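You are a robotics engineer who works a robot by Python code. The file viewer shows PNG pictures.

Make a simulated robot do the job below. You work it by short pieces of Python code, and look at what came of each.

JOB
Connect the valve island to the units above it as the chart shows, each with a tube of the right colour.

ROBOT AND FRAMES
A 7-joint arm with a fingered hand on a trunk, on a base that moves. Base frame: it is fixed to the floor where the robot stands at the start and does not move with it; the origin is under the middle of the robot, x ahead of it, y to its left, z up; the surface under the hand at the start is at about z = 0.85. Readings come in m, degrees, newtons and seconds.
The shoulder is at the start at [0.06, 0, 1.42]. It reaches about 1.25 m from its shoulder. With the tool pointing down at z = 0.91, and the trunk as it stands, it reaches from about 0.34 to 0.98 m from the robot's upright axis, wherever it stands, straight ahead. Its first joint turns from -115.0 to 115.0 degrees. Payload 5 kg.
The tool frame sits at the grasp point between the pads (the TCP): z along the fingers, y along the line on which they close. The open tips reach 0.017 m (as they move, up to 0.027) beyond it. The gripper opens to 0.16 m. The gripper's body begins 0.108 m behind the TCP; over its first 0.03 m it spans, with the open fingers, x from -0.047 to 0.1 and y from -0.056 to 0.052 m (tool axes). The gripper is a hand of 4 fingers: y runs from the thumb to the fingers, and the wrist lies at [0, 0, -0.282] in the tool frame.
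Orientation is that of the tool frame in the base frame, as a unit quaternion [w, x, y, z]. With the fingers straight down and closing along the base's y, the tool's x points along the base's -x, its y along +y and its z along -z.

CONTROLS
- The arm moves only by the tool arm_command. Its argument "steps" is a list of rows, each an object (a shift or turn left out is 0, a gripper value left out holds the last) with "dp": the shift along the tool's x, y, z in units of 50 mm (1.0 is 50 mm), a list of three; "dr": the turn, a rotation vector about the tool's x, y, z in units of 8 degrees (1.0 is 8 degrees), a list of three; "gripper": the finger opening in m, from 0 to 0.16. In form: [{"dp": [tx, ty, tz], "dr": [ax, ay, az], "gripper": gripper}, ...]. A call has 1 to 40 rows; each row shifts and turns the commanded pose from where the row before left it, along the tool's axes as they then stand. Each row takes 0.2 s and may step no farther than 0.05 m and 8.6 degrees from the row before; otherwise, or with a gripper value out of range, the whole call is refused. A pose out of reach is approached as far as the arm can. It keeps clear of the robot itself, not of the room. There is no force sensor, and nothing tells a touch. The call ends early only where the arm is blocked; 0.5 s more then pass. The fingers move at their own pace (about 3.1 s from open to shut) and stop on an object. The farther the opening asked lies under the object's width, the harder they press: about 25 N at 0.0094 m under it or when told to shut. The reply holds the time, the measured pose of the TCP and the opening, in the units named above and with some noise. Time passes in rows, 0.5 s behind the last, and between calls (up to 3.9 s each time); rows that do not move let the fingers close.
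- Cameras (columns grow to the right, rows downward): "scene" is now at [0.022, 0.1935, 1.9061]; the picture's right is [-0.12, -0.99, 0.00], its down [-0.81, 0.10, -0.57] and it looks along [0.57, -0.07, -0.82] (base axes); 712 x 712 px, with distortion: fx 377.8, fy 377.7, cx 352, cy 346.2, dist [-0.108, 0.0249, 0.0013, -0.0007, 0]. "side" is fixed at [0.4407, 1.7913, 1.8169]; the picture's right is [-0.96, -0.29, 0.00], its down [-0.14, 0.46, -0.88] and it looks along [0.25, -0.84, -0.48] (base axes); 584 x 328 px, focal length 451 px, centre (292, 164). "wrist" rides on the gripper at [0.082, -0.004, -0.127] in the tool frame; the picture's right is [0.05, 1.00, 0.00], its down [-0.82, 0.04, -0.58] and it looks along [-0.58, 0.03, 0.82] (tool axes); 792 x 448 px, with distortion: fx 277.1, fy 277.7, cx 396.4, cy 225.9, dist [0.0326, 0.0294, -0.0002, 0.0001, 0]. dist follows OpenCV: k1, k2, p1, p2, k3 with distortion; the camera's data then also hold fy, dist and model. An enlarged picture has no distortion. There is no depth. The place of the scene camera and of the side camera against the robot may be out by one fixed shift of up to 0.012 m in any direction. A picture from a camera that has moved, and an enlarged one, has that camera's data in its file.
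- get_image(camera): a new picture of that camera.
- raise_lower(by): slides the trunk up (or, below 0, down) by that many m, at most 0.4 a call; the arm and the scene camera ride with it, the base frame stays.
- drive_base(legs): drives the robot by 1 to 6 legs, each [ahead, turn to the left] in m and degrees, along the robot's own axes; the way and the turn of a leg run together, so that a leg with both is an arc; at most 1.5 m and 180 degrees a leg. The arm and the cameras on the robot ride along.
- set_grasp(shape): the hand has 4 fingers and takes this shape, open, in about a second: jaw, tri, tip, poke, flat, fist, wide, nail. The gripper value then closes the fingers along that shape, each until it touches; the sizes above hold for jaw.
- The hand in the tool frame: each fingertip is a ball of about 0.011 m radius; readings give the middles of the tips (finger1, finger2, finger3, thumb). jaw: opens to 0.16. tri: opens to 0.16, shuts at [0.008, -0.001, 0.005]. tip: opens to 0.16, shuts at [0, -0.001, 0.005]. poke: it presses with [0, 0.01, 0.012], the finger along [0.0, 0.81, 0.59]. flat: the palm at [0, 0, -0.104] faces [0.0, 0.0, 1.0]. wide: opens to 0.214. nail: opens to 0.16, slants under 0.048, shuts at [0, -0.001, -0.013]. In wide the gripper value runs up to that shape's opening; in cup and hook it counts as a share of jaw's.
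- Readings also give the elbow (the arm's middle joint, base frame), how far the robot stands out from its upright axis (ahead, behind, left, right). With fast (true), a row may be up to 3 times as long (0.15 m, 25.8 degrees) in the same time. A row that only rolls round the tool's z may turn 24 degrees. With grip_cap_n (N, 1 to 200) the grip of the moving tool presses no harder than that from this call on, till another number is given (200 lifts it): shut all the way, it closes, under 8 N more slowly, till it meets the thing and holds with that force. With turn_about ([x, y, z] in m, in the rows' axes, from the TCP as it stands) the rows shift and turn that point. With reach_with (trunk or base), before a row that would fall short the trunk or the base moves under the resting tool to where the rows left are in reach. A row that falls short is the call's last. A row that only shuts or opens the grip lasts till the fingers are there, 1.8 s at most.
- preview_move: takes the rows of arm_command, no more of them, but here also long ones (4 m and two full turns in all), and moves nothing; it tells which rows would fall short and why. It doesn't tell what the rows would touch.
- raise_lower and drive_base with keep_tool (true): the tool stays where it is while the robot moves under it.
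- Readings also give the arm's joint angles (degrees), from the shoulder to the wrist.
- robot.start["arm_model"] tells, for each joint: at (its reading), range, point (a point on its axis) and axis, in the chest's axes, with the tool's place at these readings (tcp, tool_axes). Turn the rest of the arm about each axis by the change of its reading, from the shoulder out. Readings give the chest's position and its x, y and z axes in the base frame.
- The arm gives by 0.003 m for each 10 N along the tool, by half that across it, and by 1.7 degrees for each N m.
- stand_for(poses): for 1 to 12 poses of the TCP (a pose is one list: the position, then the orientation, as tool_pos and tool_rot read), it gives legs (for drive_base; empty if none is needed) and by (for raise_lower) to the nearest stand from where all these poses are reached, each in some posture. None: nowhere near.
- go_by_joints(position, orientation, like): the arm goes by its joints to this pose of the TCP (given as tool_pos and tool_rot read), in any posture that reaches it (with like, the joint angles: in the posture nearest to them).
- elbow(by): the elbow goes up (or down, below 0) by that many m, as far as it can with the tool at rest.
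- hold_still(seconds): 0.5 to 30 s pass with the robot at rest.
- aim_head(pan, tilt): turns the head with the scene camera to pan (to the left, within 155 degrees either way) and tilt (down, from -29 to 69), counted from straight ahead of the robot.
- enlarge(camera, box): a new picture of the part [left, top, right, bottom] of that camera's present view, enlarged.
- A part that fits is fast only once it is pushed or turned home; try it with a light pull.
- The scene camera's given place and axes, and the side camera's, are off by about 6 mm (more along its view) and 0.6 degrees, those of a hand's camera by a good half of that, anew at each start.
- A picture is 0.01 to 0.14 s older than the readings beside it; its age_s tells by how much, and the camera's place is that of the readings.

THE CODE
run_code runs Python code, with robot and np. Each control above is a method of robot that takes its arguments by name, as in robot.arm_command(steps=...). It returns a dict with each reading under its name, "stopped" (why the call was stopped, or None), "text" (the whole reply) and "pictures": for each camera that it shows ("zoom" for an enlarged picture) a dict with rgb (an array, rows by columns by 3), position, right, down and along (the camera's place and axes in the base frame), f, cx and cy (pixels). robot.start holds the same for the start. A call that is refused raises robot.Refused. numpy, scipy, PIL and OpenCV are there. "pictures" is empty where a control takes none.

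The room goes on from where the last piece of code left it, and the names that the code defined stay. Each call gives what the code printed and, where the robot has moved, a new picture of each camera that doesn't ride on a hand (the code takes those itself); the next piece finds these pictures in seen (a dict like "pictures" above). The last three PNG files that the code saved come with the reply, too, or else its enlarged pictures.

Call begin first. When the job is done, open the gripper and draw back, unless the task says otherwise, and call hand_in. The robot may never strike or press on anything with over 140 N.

Request:
begin()

```text
The code runs in /workdir/runs/start0.
clock: 0.0
tool_pos: [0.653, -0.2625, 1.1969]
tool_rot: [-0.001, -0.001, 1.0, 0.0]
opening: 0.1601
shape: jaw
fingertips: [[0.0304, 0.0906, 0.0074], [-0.0002, 0.0906, 0.0064], [-0.0298, 0.09, 0.0069], [-0.0003, -0.0923, 0.0044]]
joint angles: [36.0, 35.9, 15.8, 105.3, -14.1, 40.8, -102.4]
elbow: [0.331, -0.1844, 1.7997]
trunk travel left (down, up): [-0.775, 0.215]
robot x, y, heading: [-0.0026, 0.0036, 0.1]
stands out: [0.716, 0.31, 0.35, 0.371]
chest position: [0.0007, -0.0, 1.4209]
chest axes: [[1.0, 0.0, -0.0001], [0.0, 1.0, 0.0], [0.0001, 0.0, 1.0]]
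head pan, tilt: [-6.7, 54.9]
at 0 s; pictures: scene, side
```

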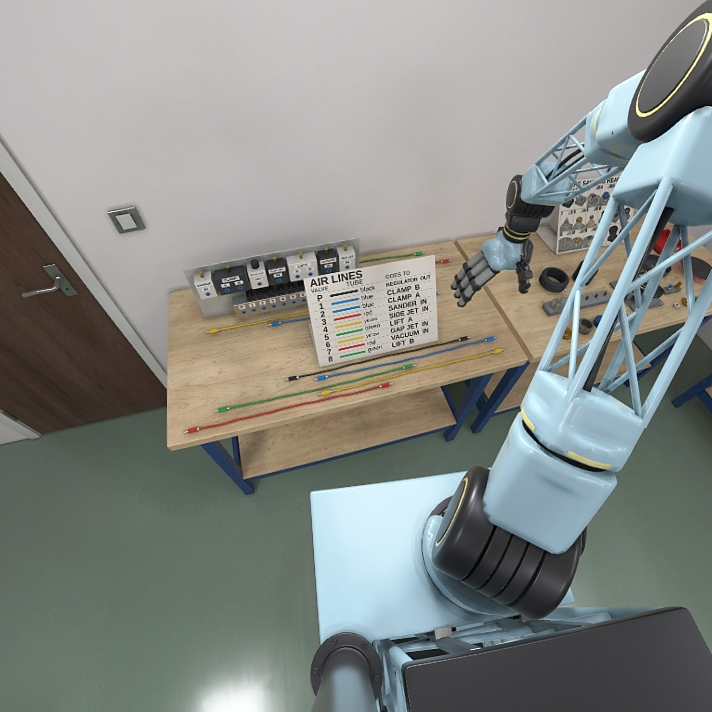

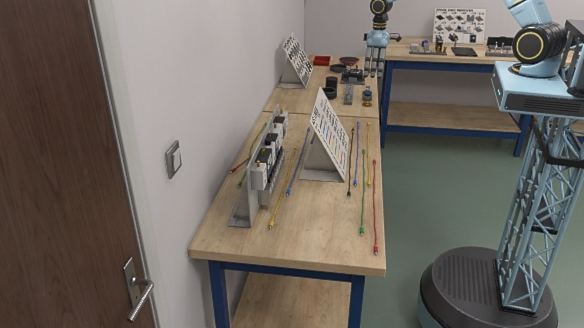

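```python
from PIL import Image
import json
def save(p,name):
    Image.fromarray(p['rgb']).save(name)
r=robot.enlarge(camera='scene',box=[295,240,455,380]); save(r['pictures']['zoom'],'a.png')
r=robot.enlarge(camera='scene',box=[175,220,375,350]); save(r['pictures']['zoom'],'b.png')
r=robot.enlarge(camera='scene',box=[160,220,520,460]); save(r['pictures']['zoom'],'c.png')
print({k:v for k,v in r['pictures']['zoom'].items() if k!='rgb'})
print(robot.start.keys()); print(robot.start['arm_model']); print(r['text'])
```

```text
{'position': array([0.022 , 0.1935, 1.9061]), 'right': array([-0.116 , -0.9932,  0.    ]), 'down': array([-0.8129,  0.095 , -0.5746]), 'along': array([ 0.5708, -0.0666, -0.8184]), 'f': 719.4, 'cx': 380.3, 'cy': 369.1, 'age_s': 0.035}
dict_keys(['stopped', 'text', 'clock', 'tool_pos', 'tool_rot', 'opening', 'shape', 'fingertips', 'joint angles', 'elbow', 'trunk travel left (down, up)', 'robot x, y, heading', 'stands out', 'chest position', 'chest axes', 'head pan, tilt', 'pictures', 'arm_model'])
{'at': [36.0, 35.85, 15.78, 105.28, -14.06, 40.76, -102.36], 'range': [[-112.0, 112.0], [-18.0, 155.0], [-147.0, 147.0], [2.0, 147.0], [-164.0, 164.0], [-115.0, 115.0], [-172.0, 172.0]], 'point': [[0.0599, 0.0001, -0.0999], [0.0599, 0.0001, 0.0001], [0.1308, -0.0515, 0.1215], [0.3306, -0.182, 0.3804], [0.4534, -0.2196, 0.2961], [0.6534, -0.2633, 0.0588], [0.6534, -0.2632, -0.0112]], 'axis': [[0.0001, 0.0, -1.0], [0.5877, 0.809, 0.0], [0.4738, -0.3442, 0.8106], [0.3872, 0.9081, 0.1593], [0.6382, -0.1393, -0.7572], [0.214, 0.9768, 0.0007], [0.0005, 0.0006, -1.0]], 'slides': [False, False, False, False, False, False, False], 'tcp': [0.6535, -0.2631, -0.2229], 'tool_axes': [[-1.0, 0.0, -0.0005], [0.0, 1.0, 0.0006], [0.0005, 0.0006, -1.0]]}
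1.90 times; it has an f, cx and cy of its own
at 0 s; pictures: a.png, b.png, c.png
```

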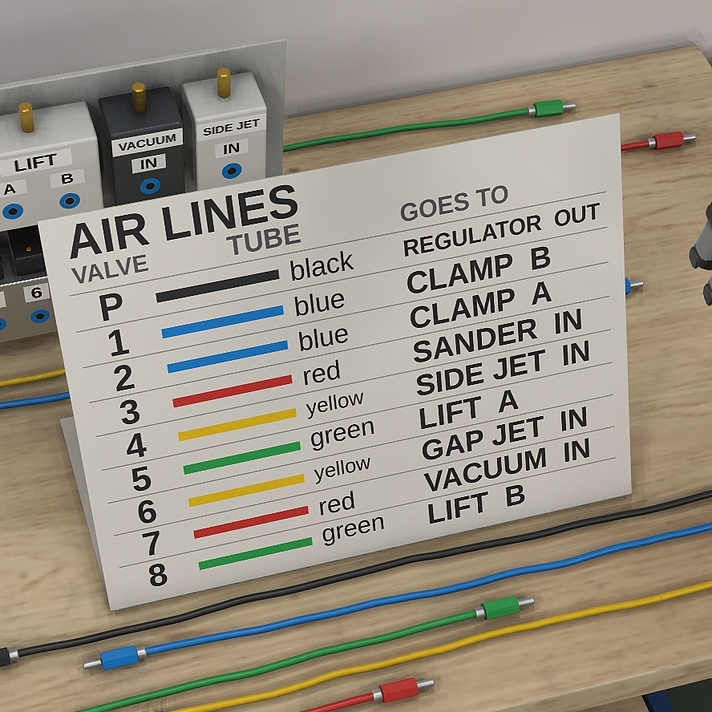

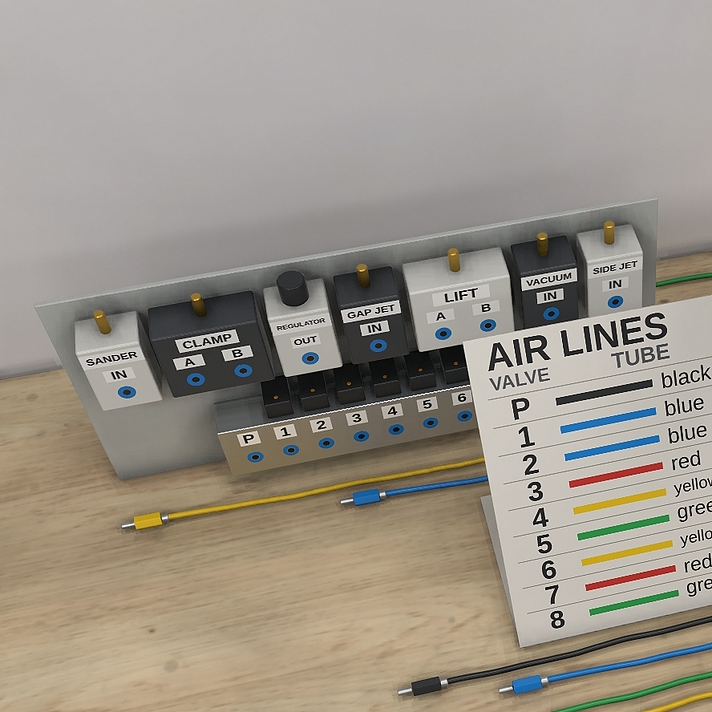

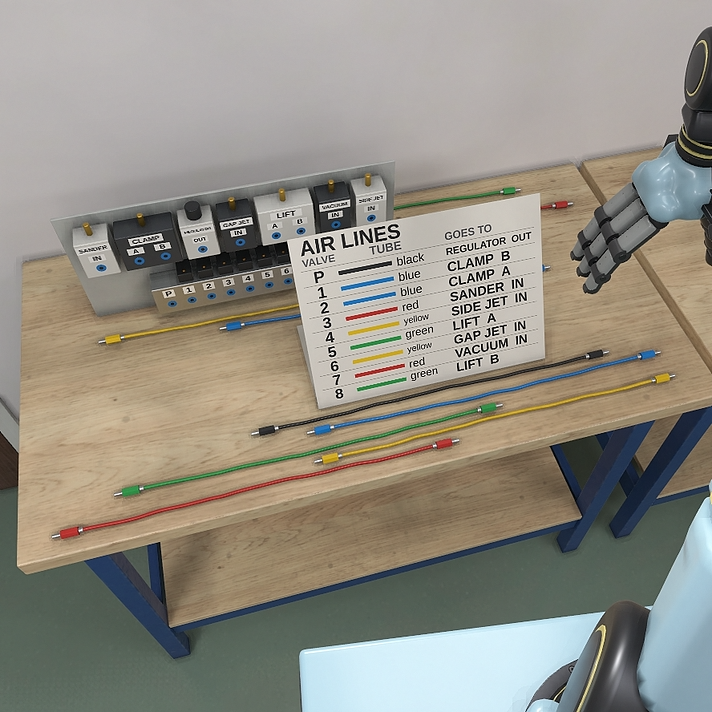

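```python
r=robot.enlarge(camera='side',box=[190,70,410,270]); save(r['pictures']['zoom'],'a.png')
print({k:v for k,v in r['pictures']['zoom'].items() if k!='rgb'})
r=robot.get_image(camera='wrist'); save(r['pictures']['wrist'],'b.png')
print({k:v for k,v in r['pictures']['wrist'].items() if k!='rgb'})
print(r['text'])
for c in robot.start['pictures']: print({k:v for k,v in robot.start['pictures'][c].items() if k!='rgb'})
r=robot.enlarge(camera='scene',box=[275,345,355,405]); save(r['pictures']['zoom'],'c.png')
```

```text
{'position': array([0.4407, 1.7913, 1.8169]), 'right': array([-0.9572, -0.2896,  0.    ]), 'down': array([-0.1401,  0.463 , -0.8752]), 'along': array([ 0.2534, -0.8377, -0.4837]), 'f': 739.0, 'cx': 278.9, 'cy': 154.2, 'age_s': 0.019}
{'position': array([ 0.5716, -0.2678,  1.3232]), 'right': array([-5.070e-02,  9.988e-01, -3.000e-04]), 'down': array([0.8147, 0.0416, 0.5784]), 'along': array([ 0.5777,  0.029 , -0.8158]), 'f': 277.1, 'cx': 396.4, 'cy': 225.9, 'fy': 277.7, 'dist': array([ 0.0326,  0.0294, -0.0002,  0.0001,  0.    ]), 'model': 'radial', 'age_s': 0.019}
taken
{'position': array([0.022 , 0.1935, 1.9061]), 'right': array([-0.116 , -0.9932,  0.    ]), 'down': array([-0.8129,  0.095 , -0.5746]), 'along': array([ 0.5708, -0.0666, -0.8184]), 'f': 377.8, 'cx': 352.0, 'cy': 346.2, 'fy': 377.7, 'dist': array([-0.108 ,  0.0249,  0.0013, -0.0007,  0.    ]), 'model': 'radial', 'age_s': 0.035}
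{'position': array([ 0.5716, -0.2678,  1.3232]), 'right': array([-5.070e-02,  9.988e-01, -3.000e-04]), 'down': array([0.8147, 0.0416, 0.5784]), 'along': array([ 0.5777,  0.029 , -0.8158]), 'f': 277.1, 'cx': 396.4, 'cy': 225.9, 'fy': 277.7, 'dist': array([ 0.0326,  0.0294, -0.0002,  0.0001,  0.    ]), 'model': 'radial', 'age_s': 0.019}
{'position': array([0.4407, 1.7913, 1.8169]), 'right': array([-0.9572, -0.2896,  0.    ]), 'down': array([-0.1401,  0.463 , -0.8752]), 'along': array([ 0.2534, -0.8377, -0.4837]), 'f': 450.6, 'cx': 292.0, 'cy': 164.0, 'age_s': 0.019}
at 0 s; pictures: a.png, b.png, c.png
```

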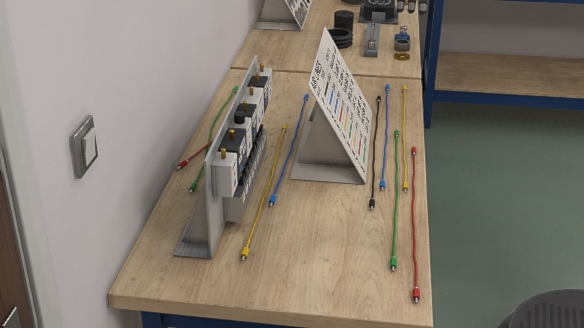

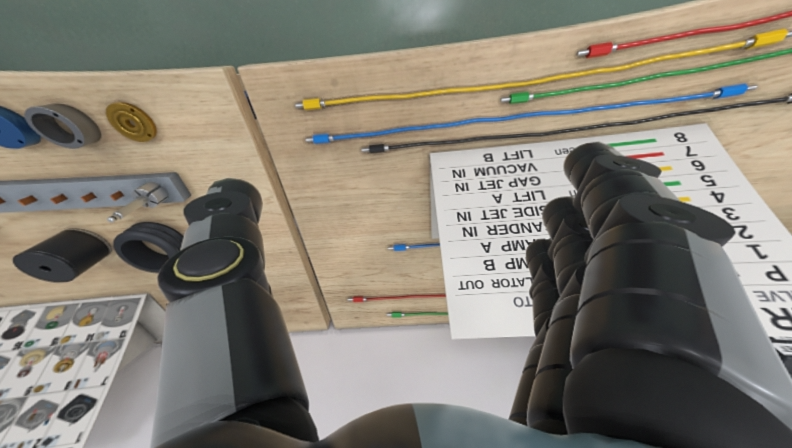

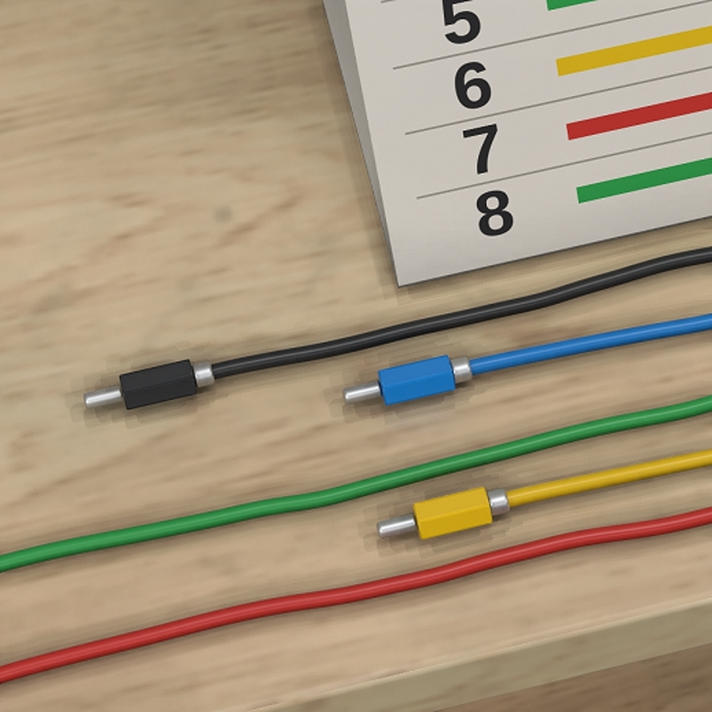

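```python
lib = r'''
import numpy as np, cv2, pickle
from PIL import Image
from scipy.spatial.transform import Rotation as Rot
np.set_printoptions(precision=4, suppress=True, linewidth=160)
def save(p,name):
    Image.fromarray(p['rgb'] if isinstance(p,dict) else p).save(name)
def camR(p):
    R=np.array([p['right'],p['down'],p['along']],float).T
    u,s,vt=np.linalg.svd(R); return u@vt
def Kof(p):
    return np.array([[p['f'],0,p['cx']],[0,p.get('fy',p['f']),p['cy']],[0,0,1.]])
def nrm(p,uv):
    uv=np.array(uv,float).reshape(-1,1,2)
    d=np.array(p.get('dist',np.zeros(5)),float)
    return cv2.undistortPointsIter(uv,Kof(p),d,None,None,(cv2.TERM_CRITERIA_COUNT|cv2.TERM_CRITERIA_EPS,50,1e-9)).reshape(-1,2)
def ray(p,uv):
    n=nrm(p,uv)[0]; d=camR(p)@np.array([n[0],n[1],1]); return np.array(p['position'],float),d/np.linalg.norm(d)
def proj(p,X):
    X=np.array(X,float).reshape(-1,3); Xc=(X-np.array(p['position']))@camR(p)
    d=np.array(p.get('dist',np.zeros(5)),float)
    uv,_=cv2.projectPoints(Xc,np.zeros(3),np.zeros(3),Kof(p),d); uv=uv.reshape(-1,2)
    return uv[0] if len(uv)==1 else uv
def onz(p,uv,z):
    o,d=ray(p,uv); return o+d*(z-o[2])/d[2]
def onplane(p,uv,p0,n):
    o,d=ray(p,uv); return o+d*np.dot(np.array(p0)-o,n)/np.dot(d,n)
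def tri(obs):
    A=np.zeros((3,3)); b=np.zeros(3); rs=[ray(p,uv) for p,uv in obs]
    for o,d in rs:
        M=np.eye(3)-np.outer(d,d); A+=M; b+=M@o
    X=np.linalg.solve(A,b)
    return X,[round(float(np.linalg.norm(np.cross(X-o,d))),4) for o,d in rs]
def q2R(q): return Rot.from_quat([q[1],q[2],q[3],q[0]]).as_matrix()
def R2q(R):
    q=Rot.from_matrix(R).as_quat(); return [float(q[3]),float(q[0]),float(q[1]),float(q[2])]
def unit(v): v=np.array(v,float); return v/np.linalg.norm(v)
def Rx(a): return Rot.from_euler('x',a,degrees=True).as_matrix()
def Ry(a): return Rot.from_euler('y',a,degrees=True).as_matrix()
def Rz(a): return Rot.from_euler('z',a,degrees=True).as_matrix()
'''
open('lib.py','w').write(lib); exec(lib)
def zoom(cam,box):
    return robot.enlarge(camera=cam,box=[int(round(b)) for b in box])['pictures']['zoom']
sA=zoom('scene',[295,240,455,380]); sB=zoom('scene',[175,220,375,350]); sC=zoom('scene',[160,220,520,460]); dA=zoom('side',[190,70,410,270])
for n,a,b in [('red L',(67,534),(416,293)),('green L',(129,491),(394,262)),('black L',(265,431),(372,203)),('yel2 L',(111,340),(245,252)),('blue2 L',(234,326),(273,200)),('chart FL',(319,408),(367,184)),('chart top L',(287,239),(325,27)),('panel TL',(51,218),(206,163)),('panel TR',(395,162),(255,56)),('table FL',(17,568),(433,321))]:
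    print(n,tri([(sC,a),(dA,b)]))
for n,uv in [('chart FR',(545,358)),('table BR',(577,163)),('table FR',(712,400)),('table BL',(22,261)),('panel bl',(97,315))]:
    print(n,onz(sC,uv,0.85))
for n,uv in [('black R',(595,354)),('blue1 L',(322,430)),('blue1 R',(646,355)),('yel1 L',(330,458)),('yel1 R',(662,378)),('green1 R',(489,408)),('red1 R',(447,443)),('green2 R',(510,191)),('red2 R',(560,204))]:
    print(n,onz(sC,uv,0.857))
for n,uv in [('red2 L',(183,163)),('green2 L',(193,186)),('green2 R',(235,90)),('yel2 R',(284,127)),('blue2 R',(306,98)),('chart BL',(291,180)),('panel foot', (174,256)),('panel foot2',(211,258))]:
    print(n,onz(dA,uv,0.857))
```

```text
red L (array([0.506 , 0.617 , 0.8669]), [0.0077, 0.0077])
green L (array([0.5655, 0.5293, 0.8673]), [0.0058, 0.0058])
black L (array([0.6522, 0.3136, 0.8647]), [0.006, 0.006])
yel2 L (array([0.8758, 0.5877, 0.8668]), [0.0063, 0.0063])
blue2 L (array([0.8834, 0.3658, 0.863 ]), [0.0045, 0.0045])
chart FL (array([0.6848, 0.2216, 0.8611]), [0.0022, 0.0022])
chart top L (array([0.7747, 0.2341, 1.2311]), [0.0423, 0.0423])
panel TL (array([0.9446, 0.6207, 1.0967]), [0.0005, 0.0005])
panel TR (array([1.0303, 0.0498, 1.093 ]), [0.0058, 0.0058])
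table FL (array([0.4633, 0.685 , 0.863 ]), [0.009, 0.009])
chart FR [ 0.7483 -0.192   0.85  ]
table BR [ 1.2689 -0.3968  0.85  ]
table FR [ 0.6262 -0.4585  0.85  ]
table BL [1.105  0.7905 0.85  ]
panel bl [0.9451 0.6259 0.85  ]
black R [ 0.7417 -0.2814  0.857 ]
blue1 L [0.6407 0.22   0.857 ]
blue1 R [ 0.7289 -0.3723  0.857 ]
yel1 L [0.5863 0.2107 0.857 ]
yel1 R [ 0.6768 -0.3839  0.857 ]
green1 R [ 0.6509 -0.0678  0.857 ]
red1 R [0.5917 0.0154 0.857 ]
green2 R [ 1.1874 -0.2242  0.857 ]
red2 R [ 1.135  -0.3207  0.857 ]
red2 L [1.171  0.2477 0.857 ]
green2 L [1.101  0.3477 0.857 ]
green2 R [ 1.1999 -0.2353  0.857 ]
yel2 R [ 0.9764 -0.0301  0.857 ]
blue2 R [ 0.9676 -0.2417  0.857 ]
chart BL [0.8753 0.249  0.857 ]
panel foot [1.0284 0.6272 0.857 ]
panel foot2 [0.9497 0.6108 0.857 ]
at 0 s; pictures: 009_zoom.png, 010_zoom.png, 011_zoom.png
```

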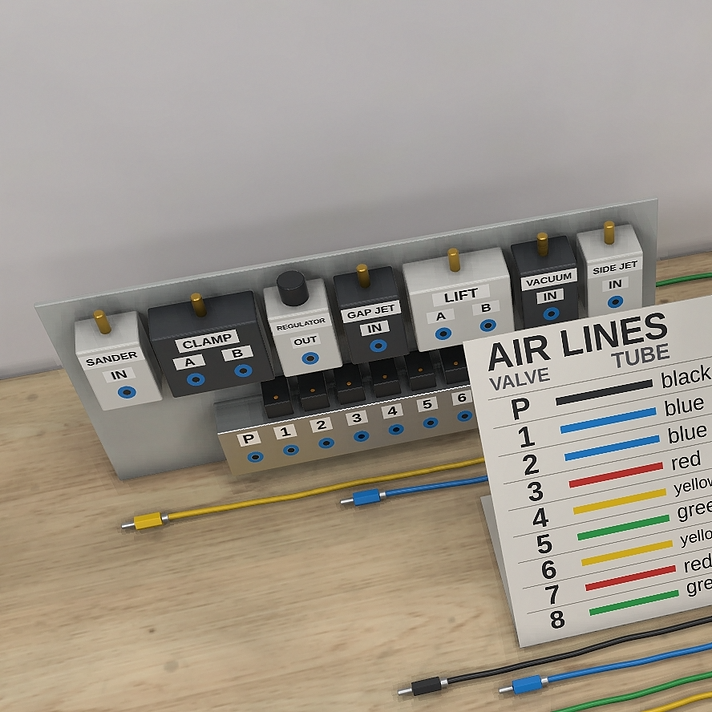

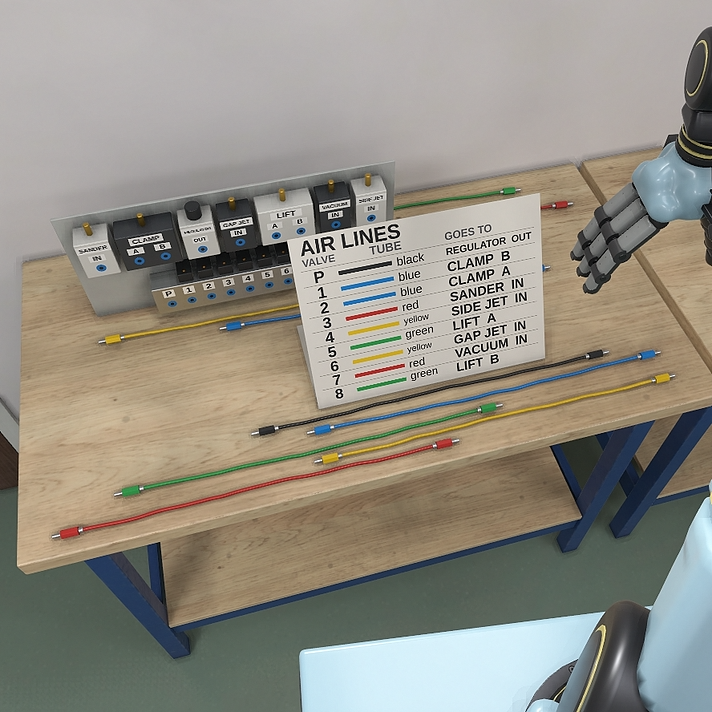

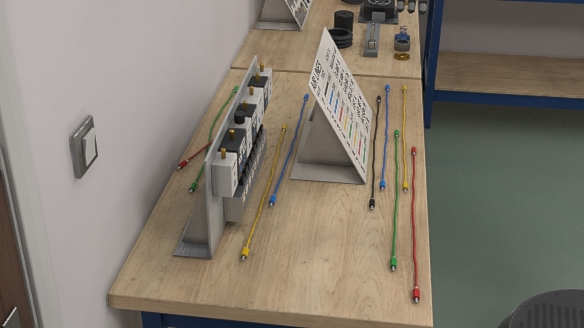

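```python
lib2 = r'''
TH=8.4
W=Rz(TH)   # table frame -> base
def T2B(p): return W@np.array(p,float)
def B2T(p): return W.T@np.array(p,float)
ST={}
def upd(r):
    ST['r']=r
    if 'tool_pos' in r:
        ST['p']=np.array(r['tool_pos'],float); ST['R']=q2R(r['tool_rot'])
    if r.get('stopped'): print('STOPPED:',r['stopped'])
    return r
def rows_between(p0,R0,p1,R1,step=0.04,ang=7.0,grip=None,nmin=1):
    rv=Rot.from_matrix(R0.T@R1).as_rotvec()
    n=max(nmin,int(np.ceil(np.linalg.norm(p1-p0)/step-1e-9)),int(np.ceil(np.degrees(np.linalg.norm(rv))/ang-1e-9)))
    rows=[]; R=R0
    for i in range(n):
        row={'dp':[float(a) for a in R.T@(p1-p0)/n/0.05],'dr':[float(a) for a in np.degrees(rv)/n/8]}
        if grip is not None: row['gripper']=float(grip)
        rows.append(row); R=R@Rot.from_rotvec(rv/n).as_matrix()
    return rows
def status(tag=''):
    r=ST['r']
    print(tag,'T',B2T(ST['p']),'z',B2T(ST['R'][:,2]).round(3),'x',B2T(ST['R'][:,0]).round(3),'open',r.get('opening'),'q',r.get('joint angles'),'t',r.get('clock'))
def meas(n=1):
    ps=[];qs=[]
    for i in range(n):
        r=upd(robot.hold_still(seconds=0.5)); ps.append(ST['p']); qs.append(ST['R'])
    ST['p']=np.mean(ps,0); ST['R']=Rot.from_matrix(np.array(qs)).mean().as_matrix()
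    return ST['p'],ST['R']
def sync(n=3):
    p,R=meas(n); ST['cp']=p.copy(); ST['cR']=R.copy()
def path(wps,step=0.04,ang=7.0,grip=None,**kw):
    """wps: list of (pos in table frame, R in table frame or None)"""
    p,R=ST['cp'],ST['cR']; rows=[]
    for pt,Rt in wps:
        p1=p if pt is None else T2B(pt); R1=R if Rt is None else W@Rt
        rows+=rows_between(p,R,p1,R1,step,ang,grip); p,R=p1,R1
    for i in range(0,len(rows),40):
        r=upd(robot.arm_command(steps=rows[i:i+40],**kw))
        if r.get('stopped'):
            print(r['text']); sync(); return False
    ST['cp'],ST['cR']=p,R
    e=np.linalg.norm(ST['p']-p); ea=np.degrees(np.linalg.norm(Rot.from_matrix(R.T@ST['R']).as_rotvec()))
    if e>0.004 or ea>1.5: print('pose err',B2T(ST['p']-p),round(ea,2))
    return True
def go(pt,Rt=None,**kw): return path([(pt,Rt)],**kw)
def cur(): return B2T(ST['cp']), W.T@ST['cR']
def rel(d,**kw): return go(cur()[0]+np.array(d,float),None,**kw)
def prev(wps):
    p,R=ST['cp'],ST['cR']; rows=[]
    for pt,Rt in wps:
        p1=p if pt is None else T2B(pt); R1=R if Rt is None else W@Rt
        rows+=rows_between(p,R,p1,R1,0.15,25); p,R=p1,R1
    return robot.preview_move(steps=rows)['text']
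def grip(g,cap=None,n=1):
    kw={} if cap is None else {'grip_cap_n':cap}
    return upd(robot.arm_command(steps=[{'gripper':float(g)}]*n,**kw))
def shape(s): return upd(robot.set_grasp(shape=s))
def img(cam): return robot.get_image(camera=cam)['pictures'][cam]
def zoom(cam,box): return robot.enlarge(camera=cam,box=[int(round(b)) for b in box])['pictures']['zoom']
def ori(az,tilt,roll=0):
    """tool z points down, leaned by tilt toward azimuth az (table frame, 0 = into the panel); camera (tool +x) on the upper/front side for roll=0"""
    R0=np.array([[1,0,0],[0,-1,0],[0,0,-1.]])
    return Rz(az)@Ry(-tilt)@R0@Rz(roll)
def pT(p,X): return proj(p,np.array(X,float).reshape(-1,3)@W.T)
def zoomat(cam,X,half,p=None):
    p=p or img(cam); c=pT(p,X); h,w=p['rgb'].shape[:2]
    hx=half; hy=half*h/w
    cx=min(max(c[0],hx),w-hx); cy=min(max(c[1],hy),h-hy)
    return zoom(cam,[cx-hx,cy-hy,cx+hx,cy+hy])
'''
open('lib2.py','w').write(lib2); exec(lib2)
sync(); status()
for s in ['tip','nail','tri']:
    r=shape(s); print(s,r['fingertips'])
    for g in [0.04,0.015]:
        r=grip(g,n=2); print(g,r['opening'],r['fingertips'],r['clock'])
    if s!='tri':
        save(zoom('scene',[440,200,560,320]),s+'.png')
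    else: save(img('wrist'),'w.png')
print(r['text'])
```

```text
T [ 0.6076 -0.3551  1.1969] z [-0.002  0.    -1.   ] x [-0.99   0.144  0.002] open 0.1601 q [36.0, 35.9, 15.8, 105.3, -14.1, 40.8, -102.4] t 1.5
tip [[0.0303, 0.1186, -0.0097], [-0.0002, 0.0906, 0.0064], [-0.0303, 0.1191, -0.0087], [0.0004, -0.0931, 0.004]]
0.04 0.0395 [[0.0299, 0.1172, -0.009], [0.0002, 0.0303, 0.0055], [-0.0293, 0.1181, -0.009], [0.0009, -0.033, 0.0038]] 5.7
0.015 0.0155 [[0.0297, 0.1252, -0.0157], [-0.0007, 0.0167, 0.0067], [-0.0303, 0.1244, -0.0151], [0.0002, -0.0207, 0.0045]] 7.2
nail [[0.0297, 0.1252, -0.0157], [-0.0001, 0.0885, 0.0067], [-0.0303, 0.1244, -0.0151], [0.0, -0.0892, 0.0066]]
0.04 0.0382 [[0.0298, 0.124, -0.0142], [0.0003, 0.0293, -0.0122], [-0.0294, 0.1239, -0.0139], [-0.0006, -0.032, -0.0146]] 11.5
0.015 0.0154 [[0.0295, 0.1227, -0.0132], [-0.0003, 0.0177, -0.0115], [-0.0293, 0.1222, -0.0128], [0.0004, -0.0208, -0.0131]] 13.2
tri [[0.0296, 0.0895, 0.009], [0.0, 0.0886, 0.0067], [-0.0305, 0.1215, -0.0124], [0.0001, -0.089, 0.0058]]
0.04 0.0413 [[0.0301, 0.0296, 0.0061], [0.0003, 0.0306, 0.0064], [-0.0302, 0.123, -0.013], [-0.0001, -0.0336, 0.0042]] 17.2
0.015 0.0146 [[0.0298, 0.0181, 0.0082], [-0.0003, 0.0177, 0.0075], [-0.0298, 0.1196, -0.0098], [0.0004, -0.0196, 0.0039]] 18.7
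clock: 18.7
tool_pos: [0.653, -0.2625, 1.1969]
tool_rot: [-0.001, -0.001, 1.0, 0.0]
opening: 0.0146
shape: tri
fingertips: [[0.0298, 0.0181, 0.0082], [-0.0003, 0.0177, 0.0075], [-0.0298, 0.1196, -0.0098], [0.0004, -0.0196, 0.0039]]
joint angles: [36.0, 35.9, 15.8, 105.3, -14.1, 40.8, -102.4]
elbow: [0.331, -0.1844, 1.7997]
joints allow a turn about the tool's z of: [340.0, -110.0]
trunk travel left (down, up): [-0.775, 0.215]
robot x, y, heading: [-0.0026, 0.0036, 0.1]
stands out: [0.716, 0.31, 0.35, 0.35]
chest position: [0.0007, -0.0, 1.4209]
chest axes: [[1.0, 0.0, -0.0001], [0.0, 1.0, 0.0001], [0.0001, -0.0001, 1.0]]
head pan, tilt: [-6.7, 54.9]
at 19 s; pictures: scene, side, tip.png, nail.png, w.png
```

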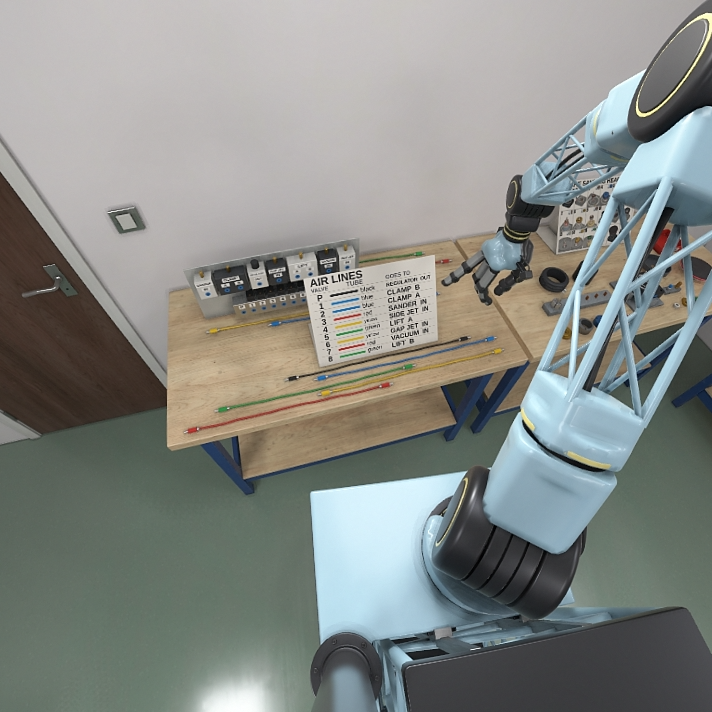

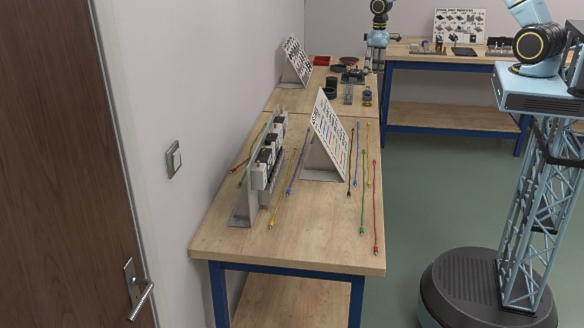

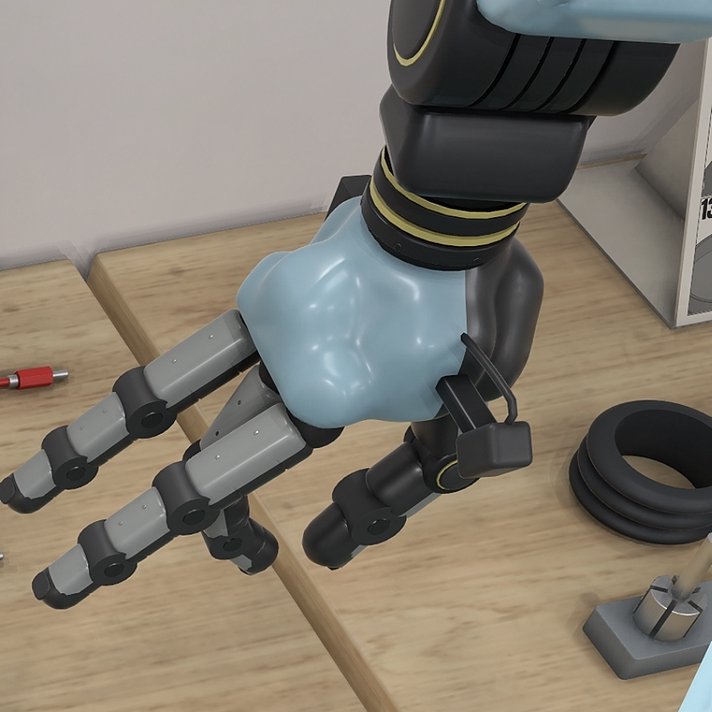

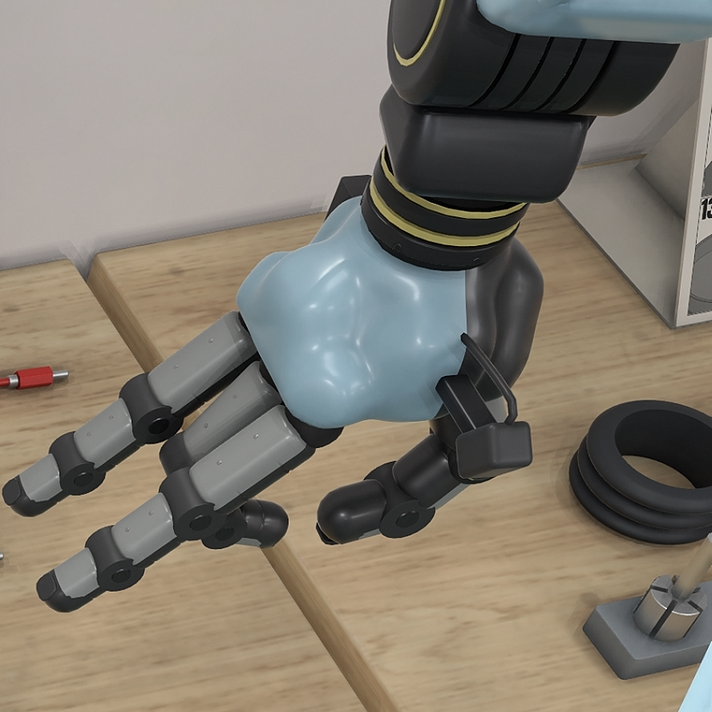

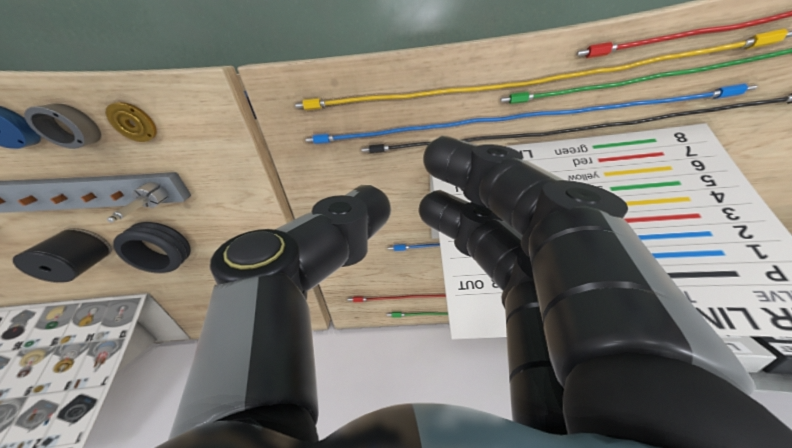

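```python
for n,a,b in [('chart TL',(287,239),(308,86)),('chart TR',(540,193),(325,27)),('chart FL',(319,408),(367,184)),('panel TL',(51,218),(206,163)),('panel TR',(395,162),(255,56))]:
    X,e=tri([(sC,a),(dA,b)]); print(n,B2T(X),e)
shape('tip')
print(rel([-0.05,0,0.12])); status()
r=upd(robot.drive_base(legs=[[0,60],[0.16,0],[0,-51.7]])); print(r['text']); sync(); status()
```

```text
chart TL [0.8627 0.1183 1.1156] [0.0023, 0.0023]
chart TR [ 0.8607 -0.2992  1.1155] [0.0037, 0.0037]
chart FL [0.7098 0.1192 0.8611] [0.0022, 0.0022]
panel TL [1.0252 0.476  1.0967] [0.0005, 0.0005]
panel TR [ 1.0265 -0.1013  1.093 ] [0.0058, 0.0058]
True
 T [ 0.5591 -0.3552  1.3151] z [ 0.004 -0.001 -1.   ] x [-0.989  0.146 -0.004] open 0.1595 q [41.6, 23.3, 18.9, 108.4, -9.6, 49.6, -107.9] t 20.9
clock: 27.8
tool_pos: [0.7137, -0.0535, 1.3142]
tool_rot: [0.0, -0.064, 0.998, 0.0]
opening: 0.1595
shape: tip
fingertips: [[0.0297, 0.1253, -0.0152], [0.0006, 0.0888, 0.0067], [-0.03, 0.1251, -0.0146], [0.0002, -0.0919, 0.0036]]
joint angles: [41.6, 23.5, 18.9, 108.3, -9.6, 49.8, -107.9]
elbow: [0.3417, 0.0236, 1.8599]
trunk travel left (down, up): [-0.775, 0.215]
robot x, y, heading: [0.0784, 0.1384, 7.6]
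stands out: [0.669, 0.31, 0.35, 0.378]
chest position: [0.0785, 0.1376, 1.4198]
chest axes: [[0.992, 0.1266, 0.0], [-0.1266, 0.992, 0.0002], [0.0, -0.0002, 1.0]]
head pan, tilt: [-6.7, 54.9]
 T [ 0.6979 -0.1552  1.3165] z [ 0.  0. -1.] x [-1.     0.019  0.   ] open 0.1595 q [41.6, 23.4, 18.9, 108.3, -9.6, 49.8, -107.9] t 29.4
at 29 s; pictures: scene, side
```

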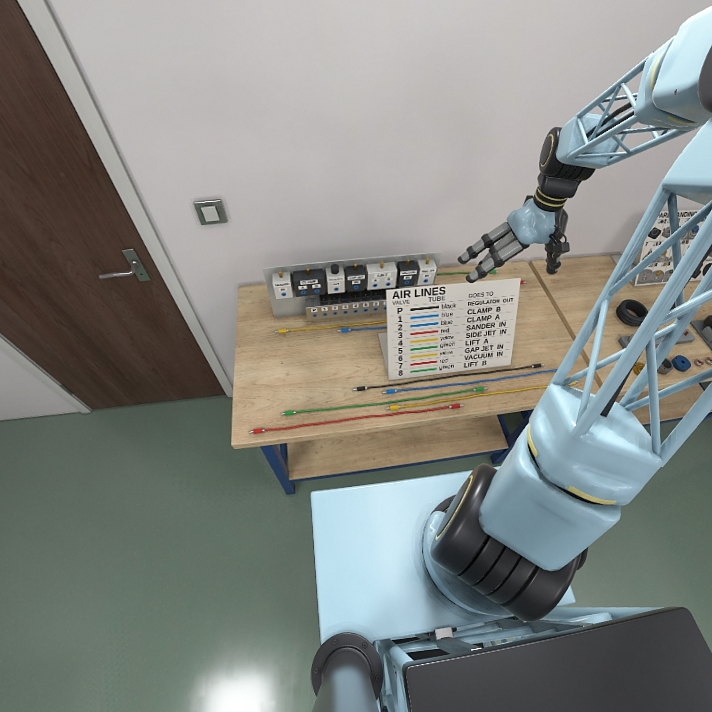

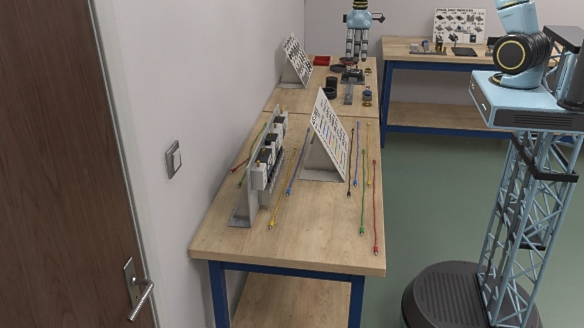

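```python
R180=ori(0,0,180)
print(R180.round(2))
print(prev([([0.75,0.30,1.30],R180),([0.75,0.33,1.10],R180)]))
go([0.75,0.33,1.30],R180); status()
w1=img('wrist'); save(w1,'a.png')
go([0.77,0.36,1.12],R180); status()
w2=img('wrist'); save(w2,'b.png')
```

```text
[[-1. -0.  0.]
 [-0.  1.  0.]
 [ 0.  0. -1.]]
every row is in reach
fingertips at the last pose, as now bent (base frame): [[0.646, 0.555, 1.114], [0.681, 0.524, 1.092], [0.706, 0.563, 1.114], [0.708, 0.344, 1.095]]
 T [0.7497 0.3323 1.2991] z [ 0.002 -0.002 -1.   ] x [-1.     0.005 -0.002] open 0.1595 q [-0.8, 27.3, 25.1, 106.1, -14.9, 49.8, -57.7] t 32.5
 T [0.7713 0.3601 1.1178] z [-0.002 -0.002 -1.   ] x [-1.     0.004  0.002] open 0.1595 q [-8.1, 43.8, 18.6, 104.4, -22.4, 35.4, -50.4] t 34.0
at 34 s; pictures: scene, side, a.png, b.png
```

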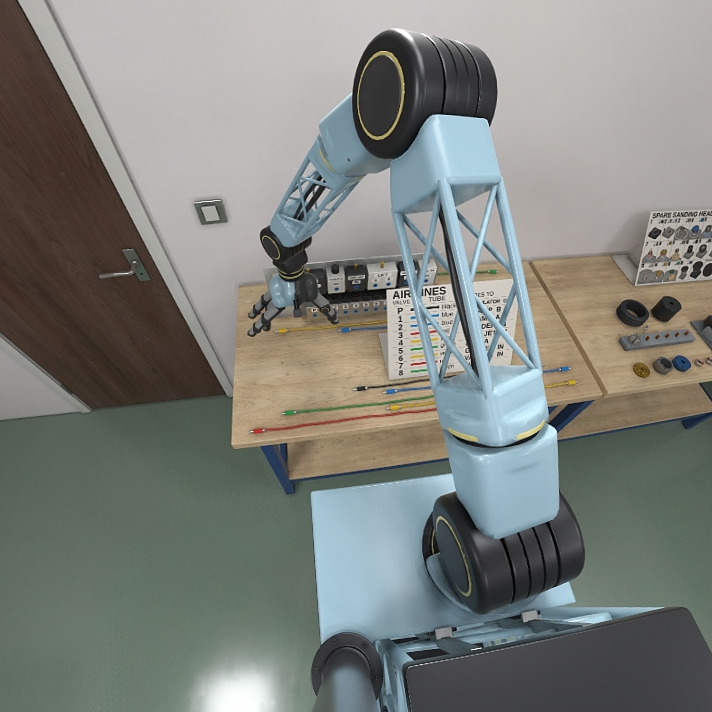

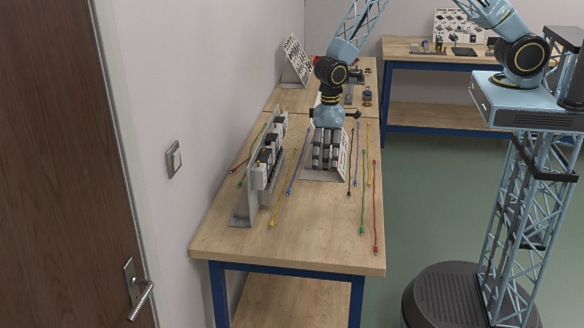

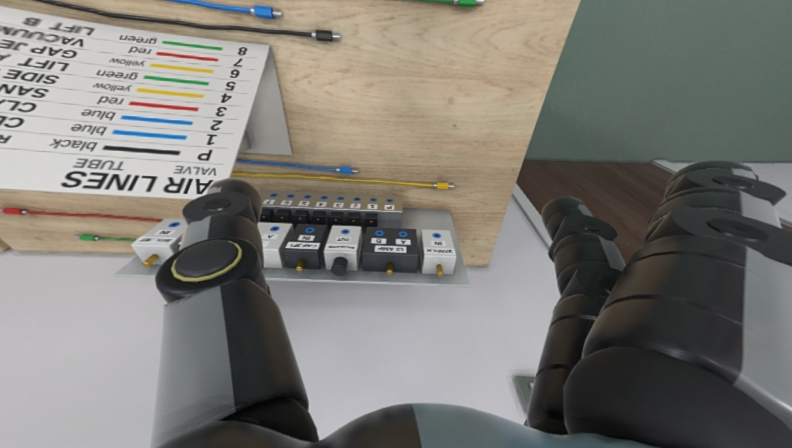

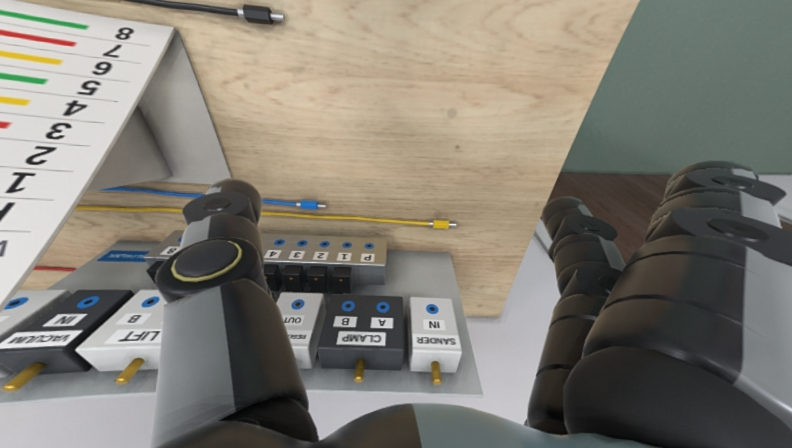

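```python
go([0.80,0.40,1.16],ori(-70,15,180)); status()
w3=img('wrist'); save(np.rot90(w3['rgb'],2).copy(),'a.png')
z=zoom('wrist',[240,100,560,300]); save(np.rot90(z['rgb'],2).copy(),'b.png')
```

```text
T [0.8007 0.3999 1.1577] z [ 0.088 -0.243 -0.966] x [-0.332  0.907 -0.259] open 0.1595 q [-36.8, 43.8, -9.2, 96.1, -12.2, 43.5, 17.9] t 37.2
at 37 s; pictures: scene, side, a.png, b.png
```

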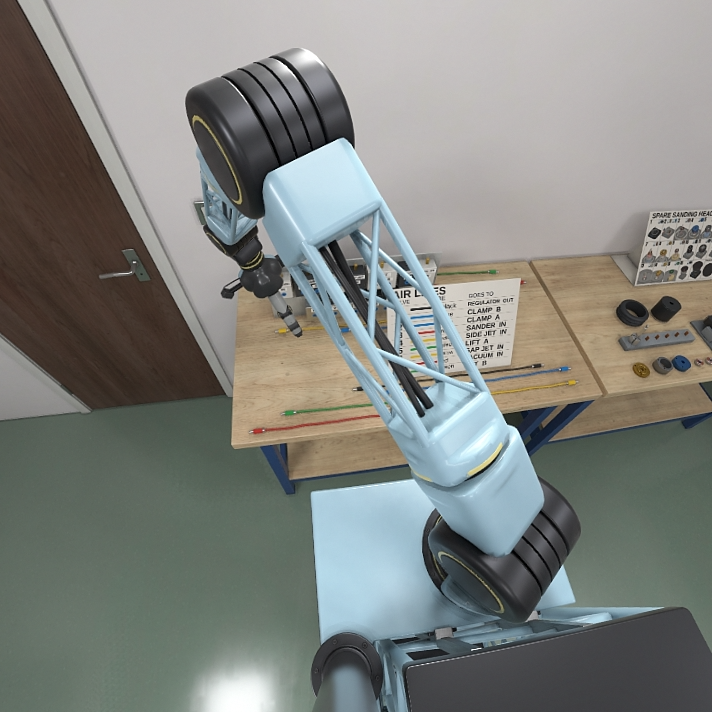

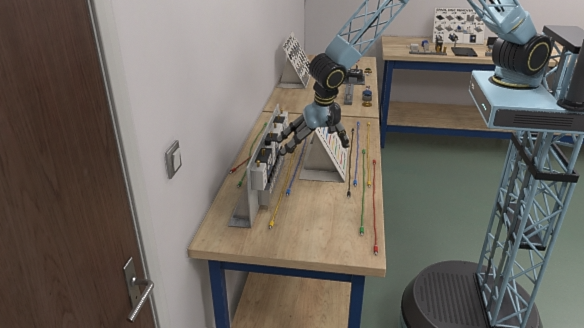

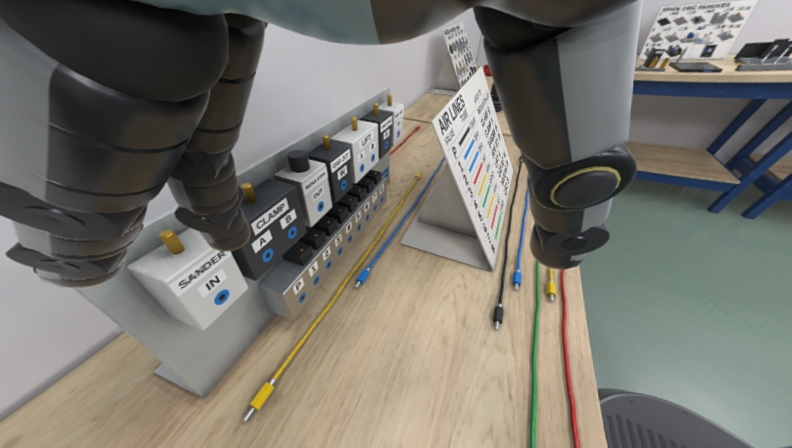

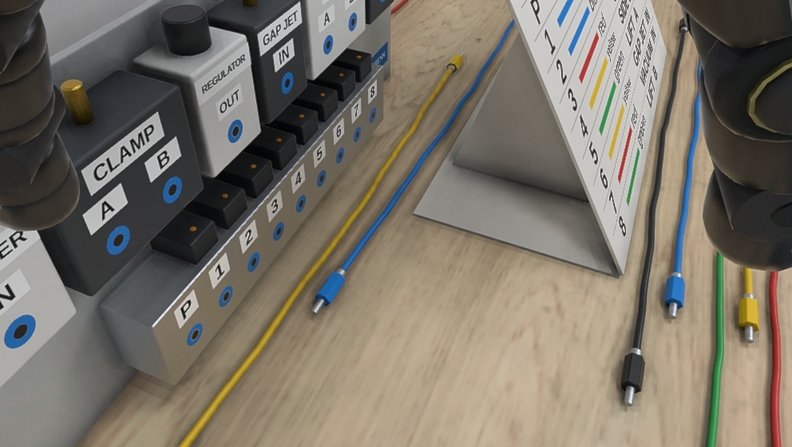

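```python
lib3=r'''
def rings(p,minarea=25):
    im=p['rgb'].astype(float); r,g,b=im[...,0],im[...,1],im[...,2]
    m=((b-r)>0.38*b)&(b>55)&(b>g*1.1)
    cs,hier=cv2.findContours(m.astype(np.uint8),cv2.RETR_CCOMP,cv2.CHAIN_APPROX_NONE)
    out=[]
    if hier is None: return out
    for c,h in zip(cs,hier[0]):
        if h[3]==-1 and h[2]!=-1 and len(c)>=10 and cv2.contourArea(c)>minarea:
            (x,y),(a1,a2),an=cv2.fitEllipse(c)
            A=cv2.contourArea(c)
            if abs(A/(np.pi*a1*a2/4)-1)<0.08 and max(a1,a2)/min(a1,a2)<4.5:
                out.append((x,y,max(a1,a2)+1,min(a1,a2)+1))
    return out
def rot180(p): return np.rot90(p['rgb'],2).copy()
def mosaic(ims,name,cols=2,scale=1.0):
    ims=[i['rgb'] if isinstance(i,dict) else i for i in ims]
    h=max(i.shape[0] for i in ims); w=max(i.shape[1] for i in ims); rows=(len(ims)+cols-1)//cols
    M=np.zeros((rows*h,cols*w,3),np.uint8)
    for k,i in enumerate(ims): M[(k//cols)*h:(k//cols)*h+i.shape[0],(k%cols)*w:(k%cols)*w+i.shape[1]]=i
    if scale!=1: M=cv2.resize(M,None,fx=scale,fy=scale,interpolation=cv2.INTER_AREA)
    save(M,name)
'''
open('lib3.py','w').write(lib3); exec(lib3)
views=[]
def snap(boxes=([240,140,560,320],)):
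    p,R=meas(3); out=[]
    for b in boxes:
        z=zoom('wrist',b); z['tp']=p.copy(); z['tR']=R.copy(); views.append(z); out.append(z)
    return out
ims=[]
ims+=snap(([240,100,560,300],))
go([0.80,0.36,1.12],ori(-20,15,180)); ims+=snap()
go([0.80,0.30,1.05],ori(0,20,180)); ims+=snap()
go([0.80,0.30,1.05],ori(-35,10,180)); ims+=snap()
status()
mosaic([rot180(i) for i in ims],'a.png')
for v in views: print([tuple(np.round(a,1)) for a in rings(v)])
```

```text
T [0.7992 0.2994 1.0489] z [ 0.141 -0.097 -0.985] x [-0.805  0.568 -0.172] open 0.1595 q [-19.1, 47.6, 0.9, 107.0, -24.7, 21.1, -13.6] t 47.9
[(np.float64(438.6), np.float64(424.6), np.float64(18.8), np.float64(7.4)), (np.float64(463.0), np.float64(401.7), np.float64(19.3), np.float64(8.6)), (np.float64(504.2), np.float64(363.4), np.float64(24.5), np.float64(13.5)), (np.float64(556.1), np.float64(315.0), np.float64(24.0), np.float64(13.5)), (np.float64(618.9), np.float64(256.5), np.float64(29.9), np.float64(19.5)), (np.float64(490.3), np.float64(243.0), np.float64(17.4), np.float64(7.2)), (np.float64(512.7), np.float64(215.2), np.float64(18.4), np.float64(8.3)), (np.float64(673.0), np.float64(206.0), np.float64(33.2), np.float64(22.1)), (np.float64(537.7), np.float64(184.4), np.float64(20.6), np.float64(9.6)), (np.float64(565.4), np.float64(150.4), np.float64(22.3), np.float64(10.1)), (np.float64(596.6), np.float64(111.8), np.float64(23.7), np.float64(11.2)), (np.float64(771.2), np.float64(114.6), np.float64(39.3), np.float64(23.6))]
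[(np.float64(89.5), np.float64(326.0), np.float64(28.6), np.float64(17.6)), (np.float64(183.6), np.float64(310.8), np.float64(31.8), np.float64(22.2)), (np.float64(288.9), np.float64(293.6), np.float64(29.2), np.float64(21.6)), (np.float64(399.7), np.float64(275.8), np.float64(32.4), np.float64(26.3)), (np.float64(482.8), np.float64(262.4), np.float64(33.8), np.float64(27.7)), (np.float64(611.1), np.float64(241.6), np.float64(34.0), np.float64(26.4)), (np.float64(85.4), np.float64(188.1), np.float64(23.0), np.float64(12.8)), (np.float64(128.6), np.float64(178.8), np.float64(22.9), np.float64(13.0)), (np.float64(173.6), np.float64(168.9), np.float64(22.8), np.float64(13.7)), (np.float64(220.2), np.float64(158.6), np.float64(23.4), np.float64(14.5)), (np.float64(268.6), np.float64(148.0), np.float64(23.8), np.float64(15.0)), (np.float64(319.0), np.float64(136.9), np.float64(24.1), np.float64(15.5)), (np.float64(371.2), np.float64(125.4), np.float64(24.4), np.float64(16.1)), (np.float64(425.6), np.float64(113.5), np.float64(25.1), np.float64(16.5))]
[(np.float64(619.4), np.float64(364.4), np.float64(36.7), np.float64(29.4)), (np.float64(484.4), np.float64(359.0), np.float64(37.8), np.float64(34.2)), (np.float64(389.3), np.float64(355.2), np.float64(37.1), np.float64(35.2)), (np.float64(252.0), np.float64(349.6), np.float64(35.5), np.float64(31.5)), (np.float64(109.0), np.float64(343.9), np.float64(40.4), np.float64(33.0)), (np.float64(422.4), np.float64(154.5), np.float64(28.1), np.float64(21.8)), (np.float64(358.1), np.float64(151.5), np.float64(27.8), np.float64(21.8)), (np.float64(293.4), np.float64(148.5), np.float64(28.2), np.float64(21.7)), (np.float64(228.5), np.float64(145.4), np.float64(28.7), np.float64(21.8)), (np.float64(163.2), np.float64(142.4), np.float64(29.7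), np.float64(21.6)), (np.float64(97.7), np.float64(139.3), np.float64(30.5), np.float64(21.2))]
[(np.float64(501.3), np.float64(433.0), np.float64(34.7), np.float64(29.8)), (np.float64(642.3), np.float64(397.1), np.float64(42.5), np.float64(39.1)), (np.float64(756.5), np.float64(366.7), np.float64(48.8), np.float64(40.5)), (np.float64(203.6), np.float64(343.6), np.float64(23.9), np.float64(13.3)), (np.float64(244.2), np.float64(327.6), np.float64(24.3), np.float64(13.7)), (np.float64(287.2), np.float64(310.5), np.float64(25.0), np.float64(14.7)), (np.float64(333.0), np.float64(292.5), np.float64(25.8), np.float64(16.0)), (np.float64(382.0), np.float64(273.1), np.float64(26.5), np.float64(17.1)), (np.float64(434.4), np.float64(252.5), np.float64(27.3), np.float64(18.5)), (np.float64(490.5), np.float64(230.4), np.float64(28.3), np.float64(19.5)), (np.float64(551.0), np.float64(206.5), np.float64(29.5), np.float64(20.5)), (np.float64(616.0), np.float64(180.9), np.float64(31.5), np.float64(21.5))]
at 48 s; pictures: scene, side, a.png
```

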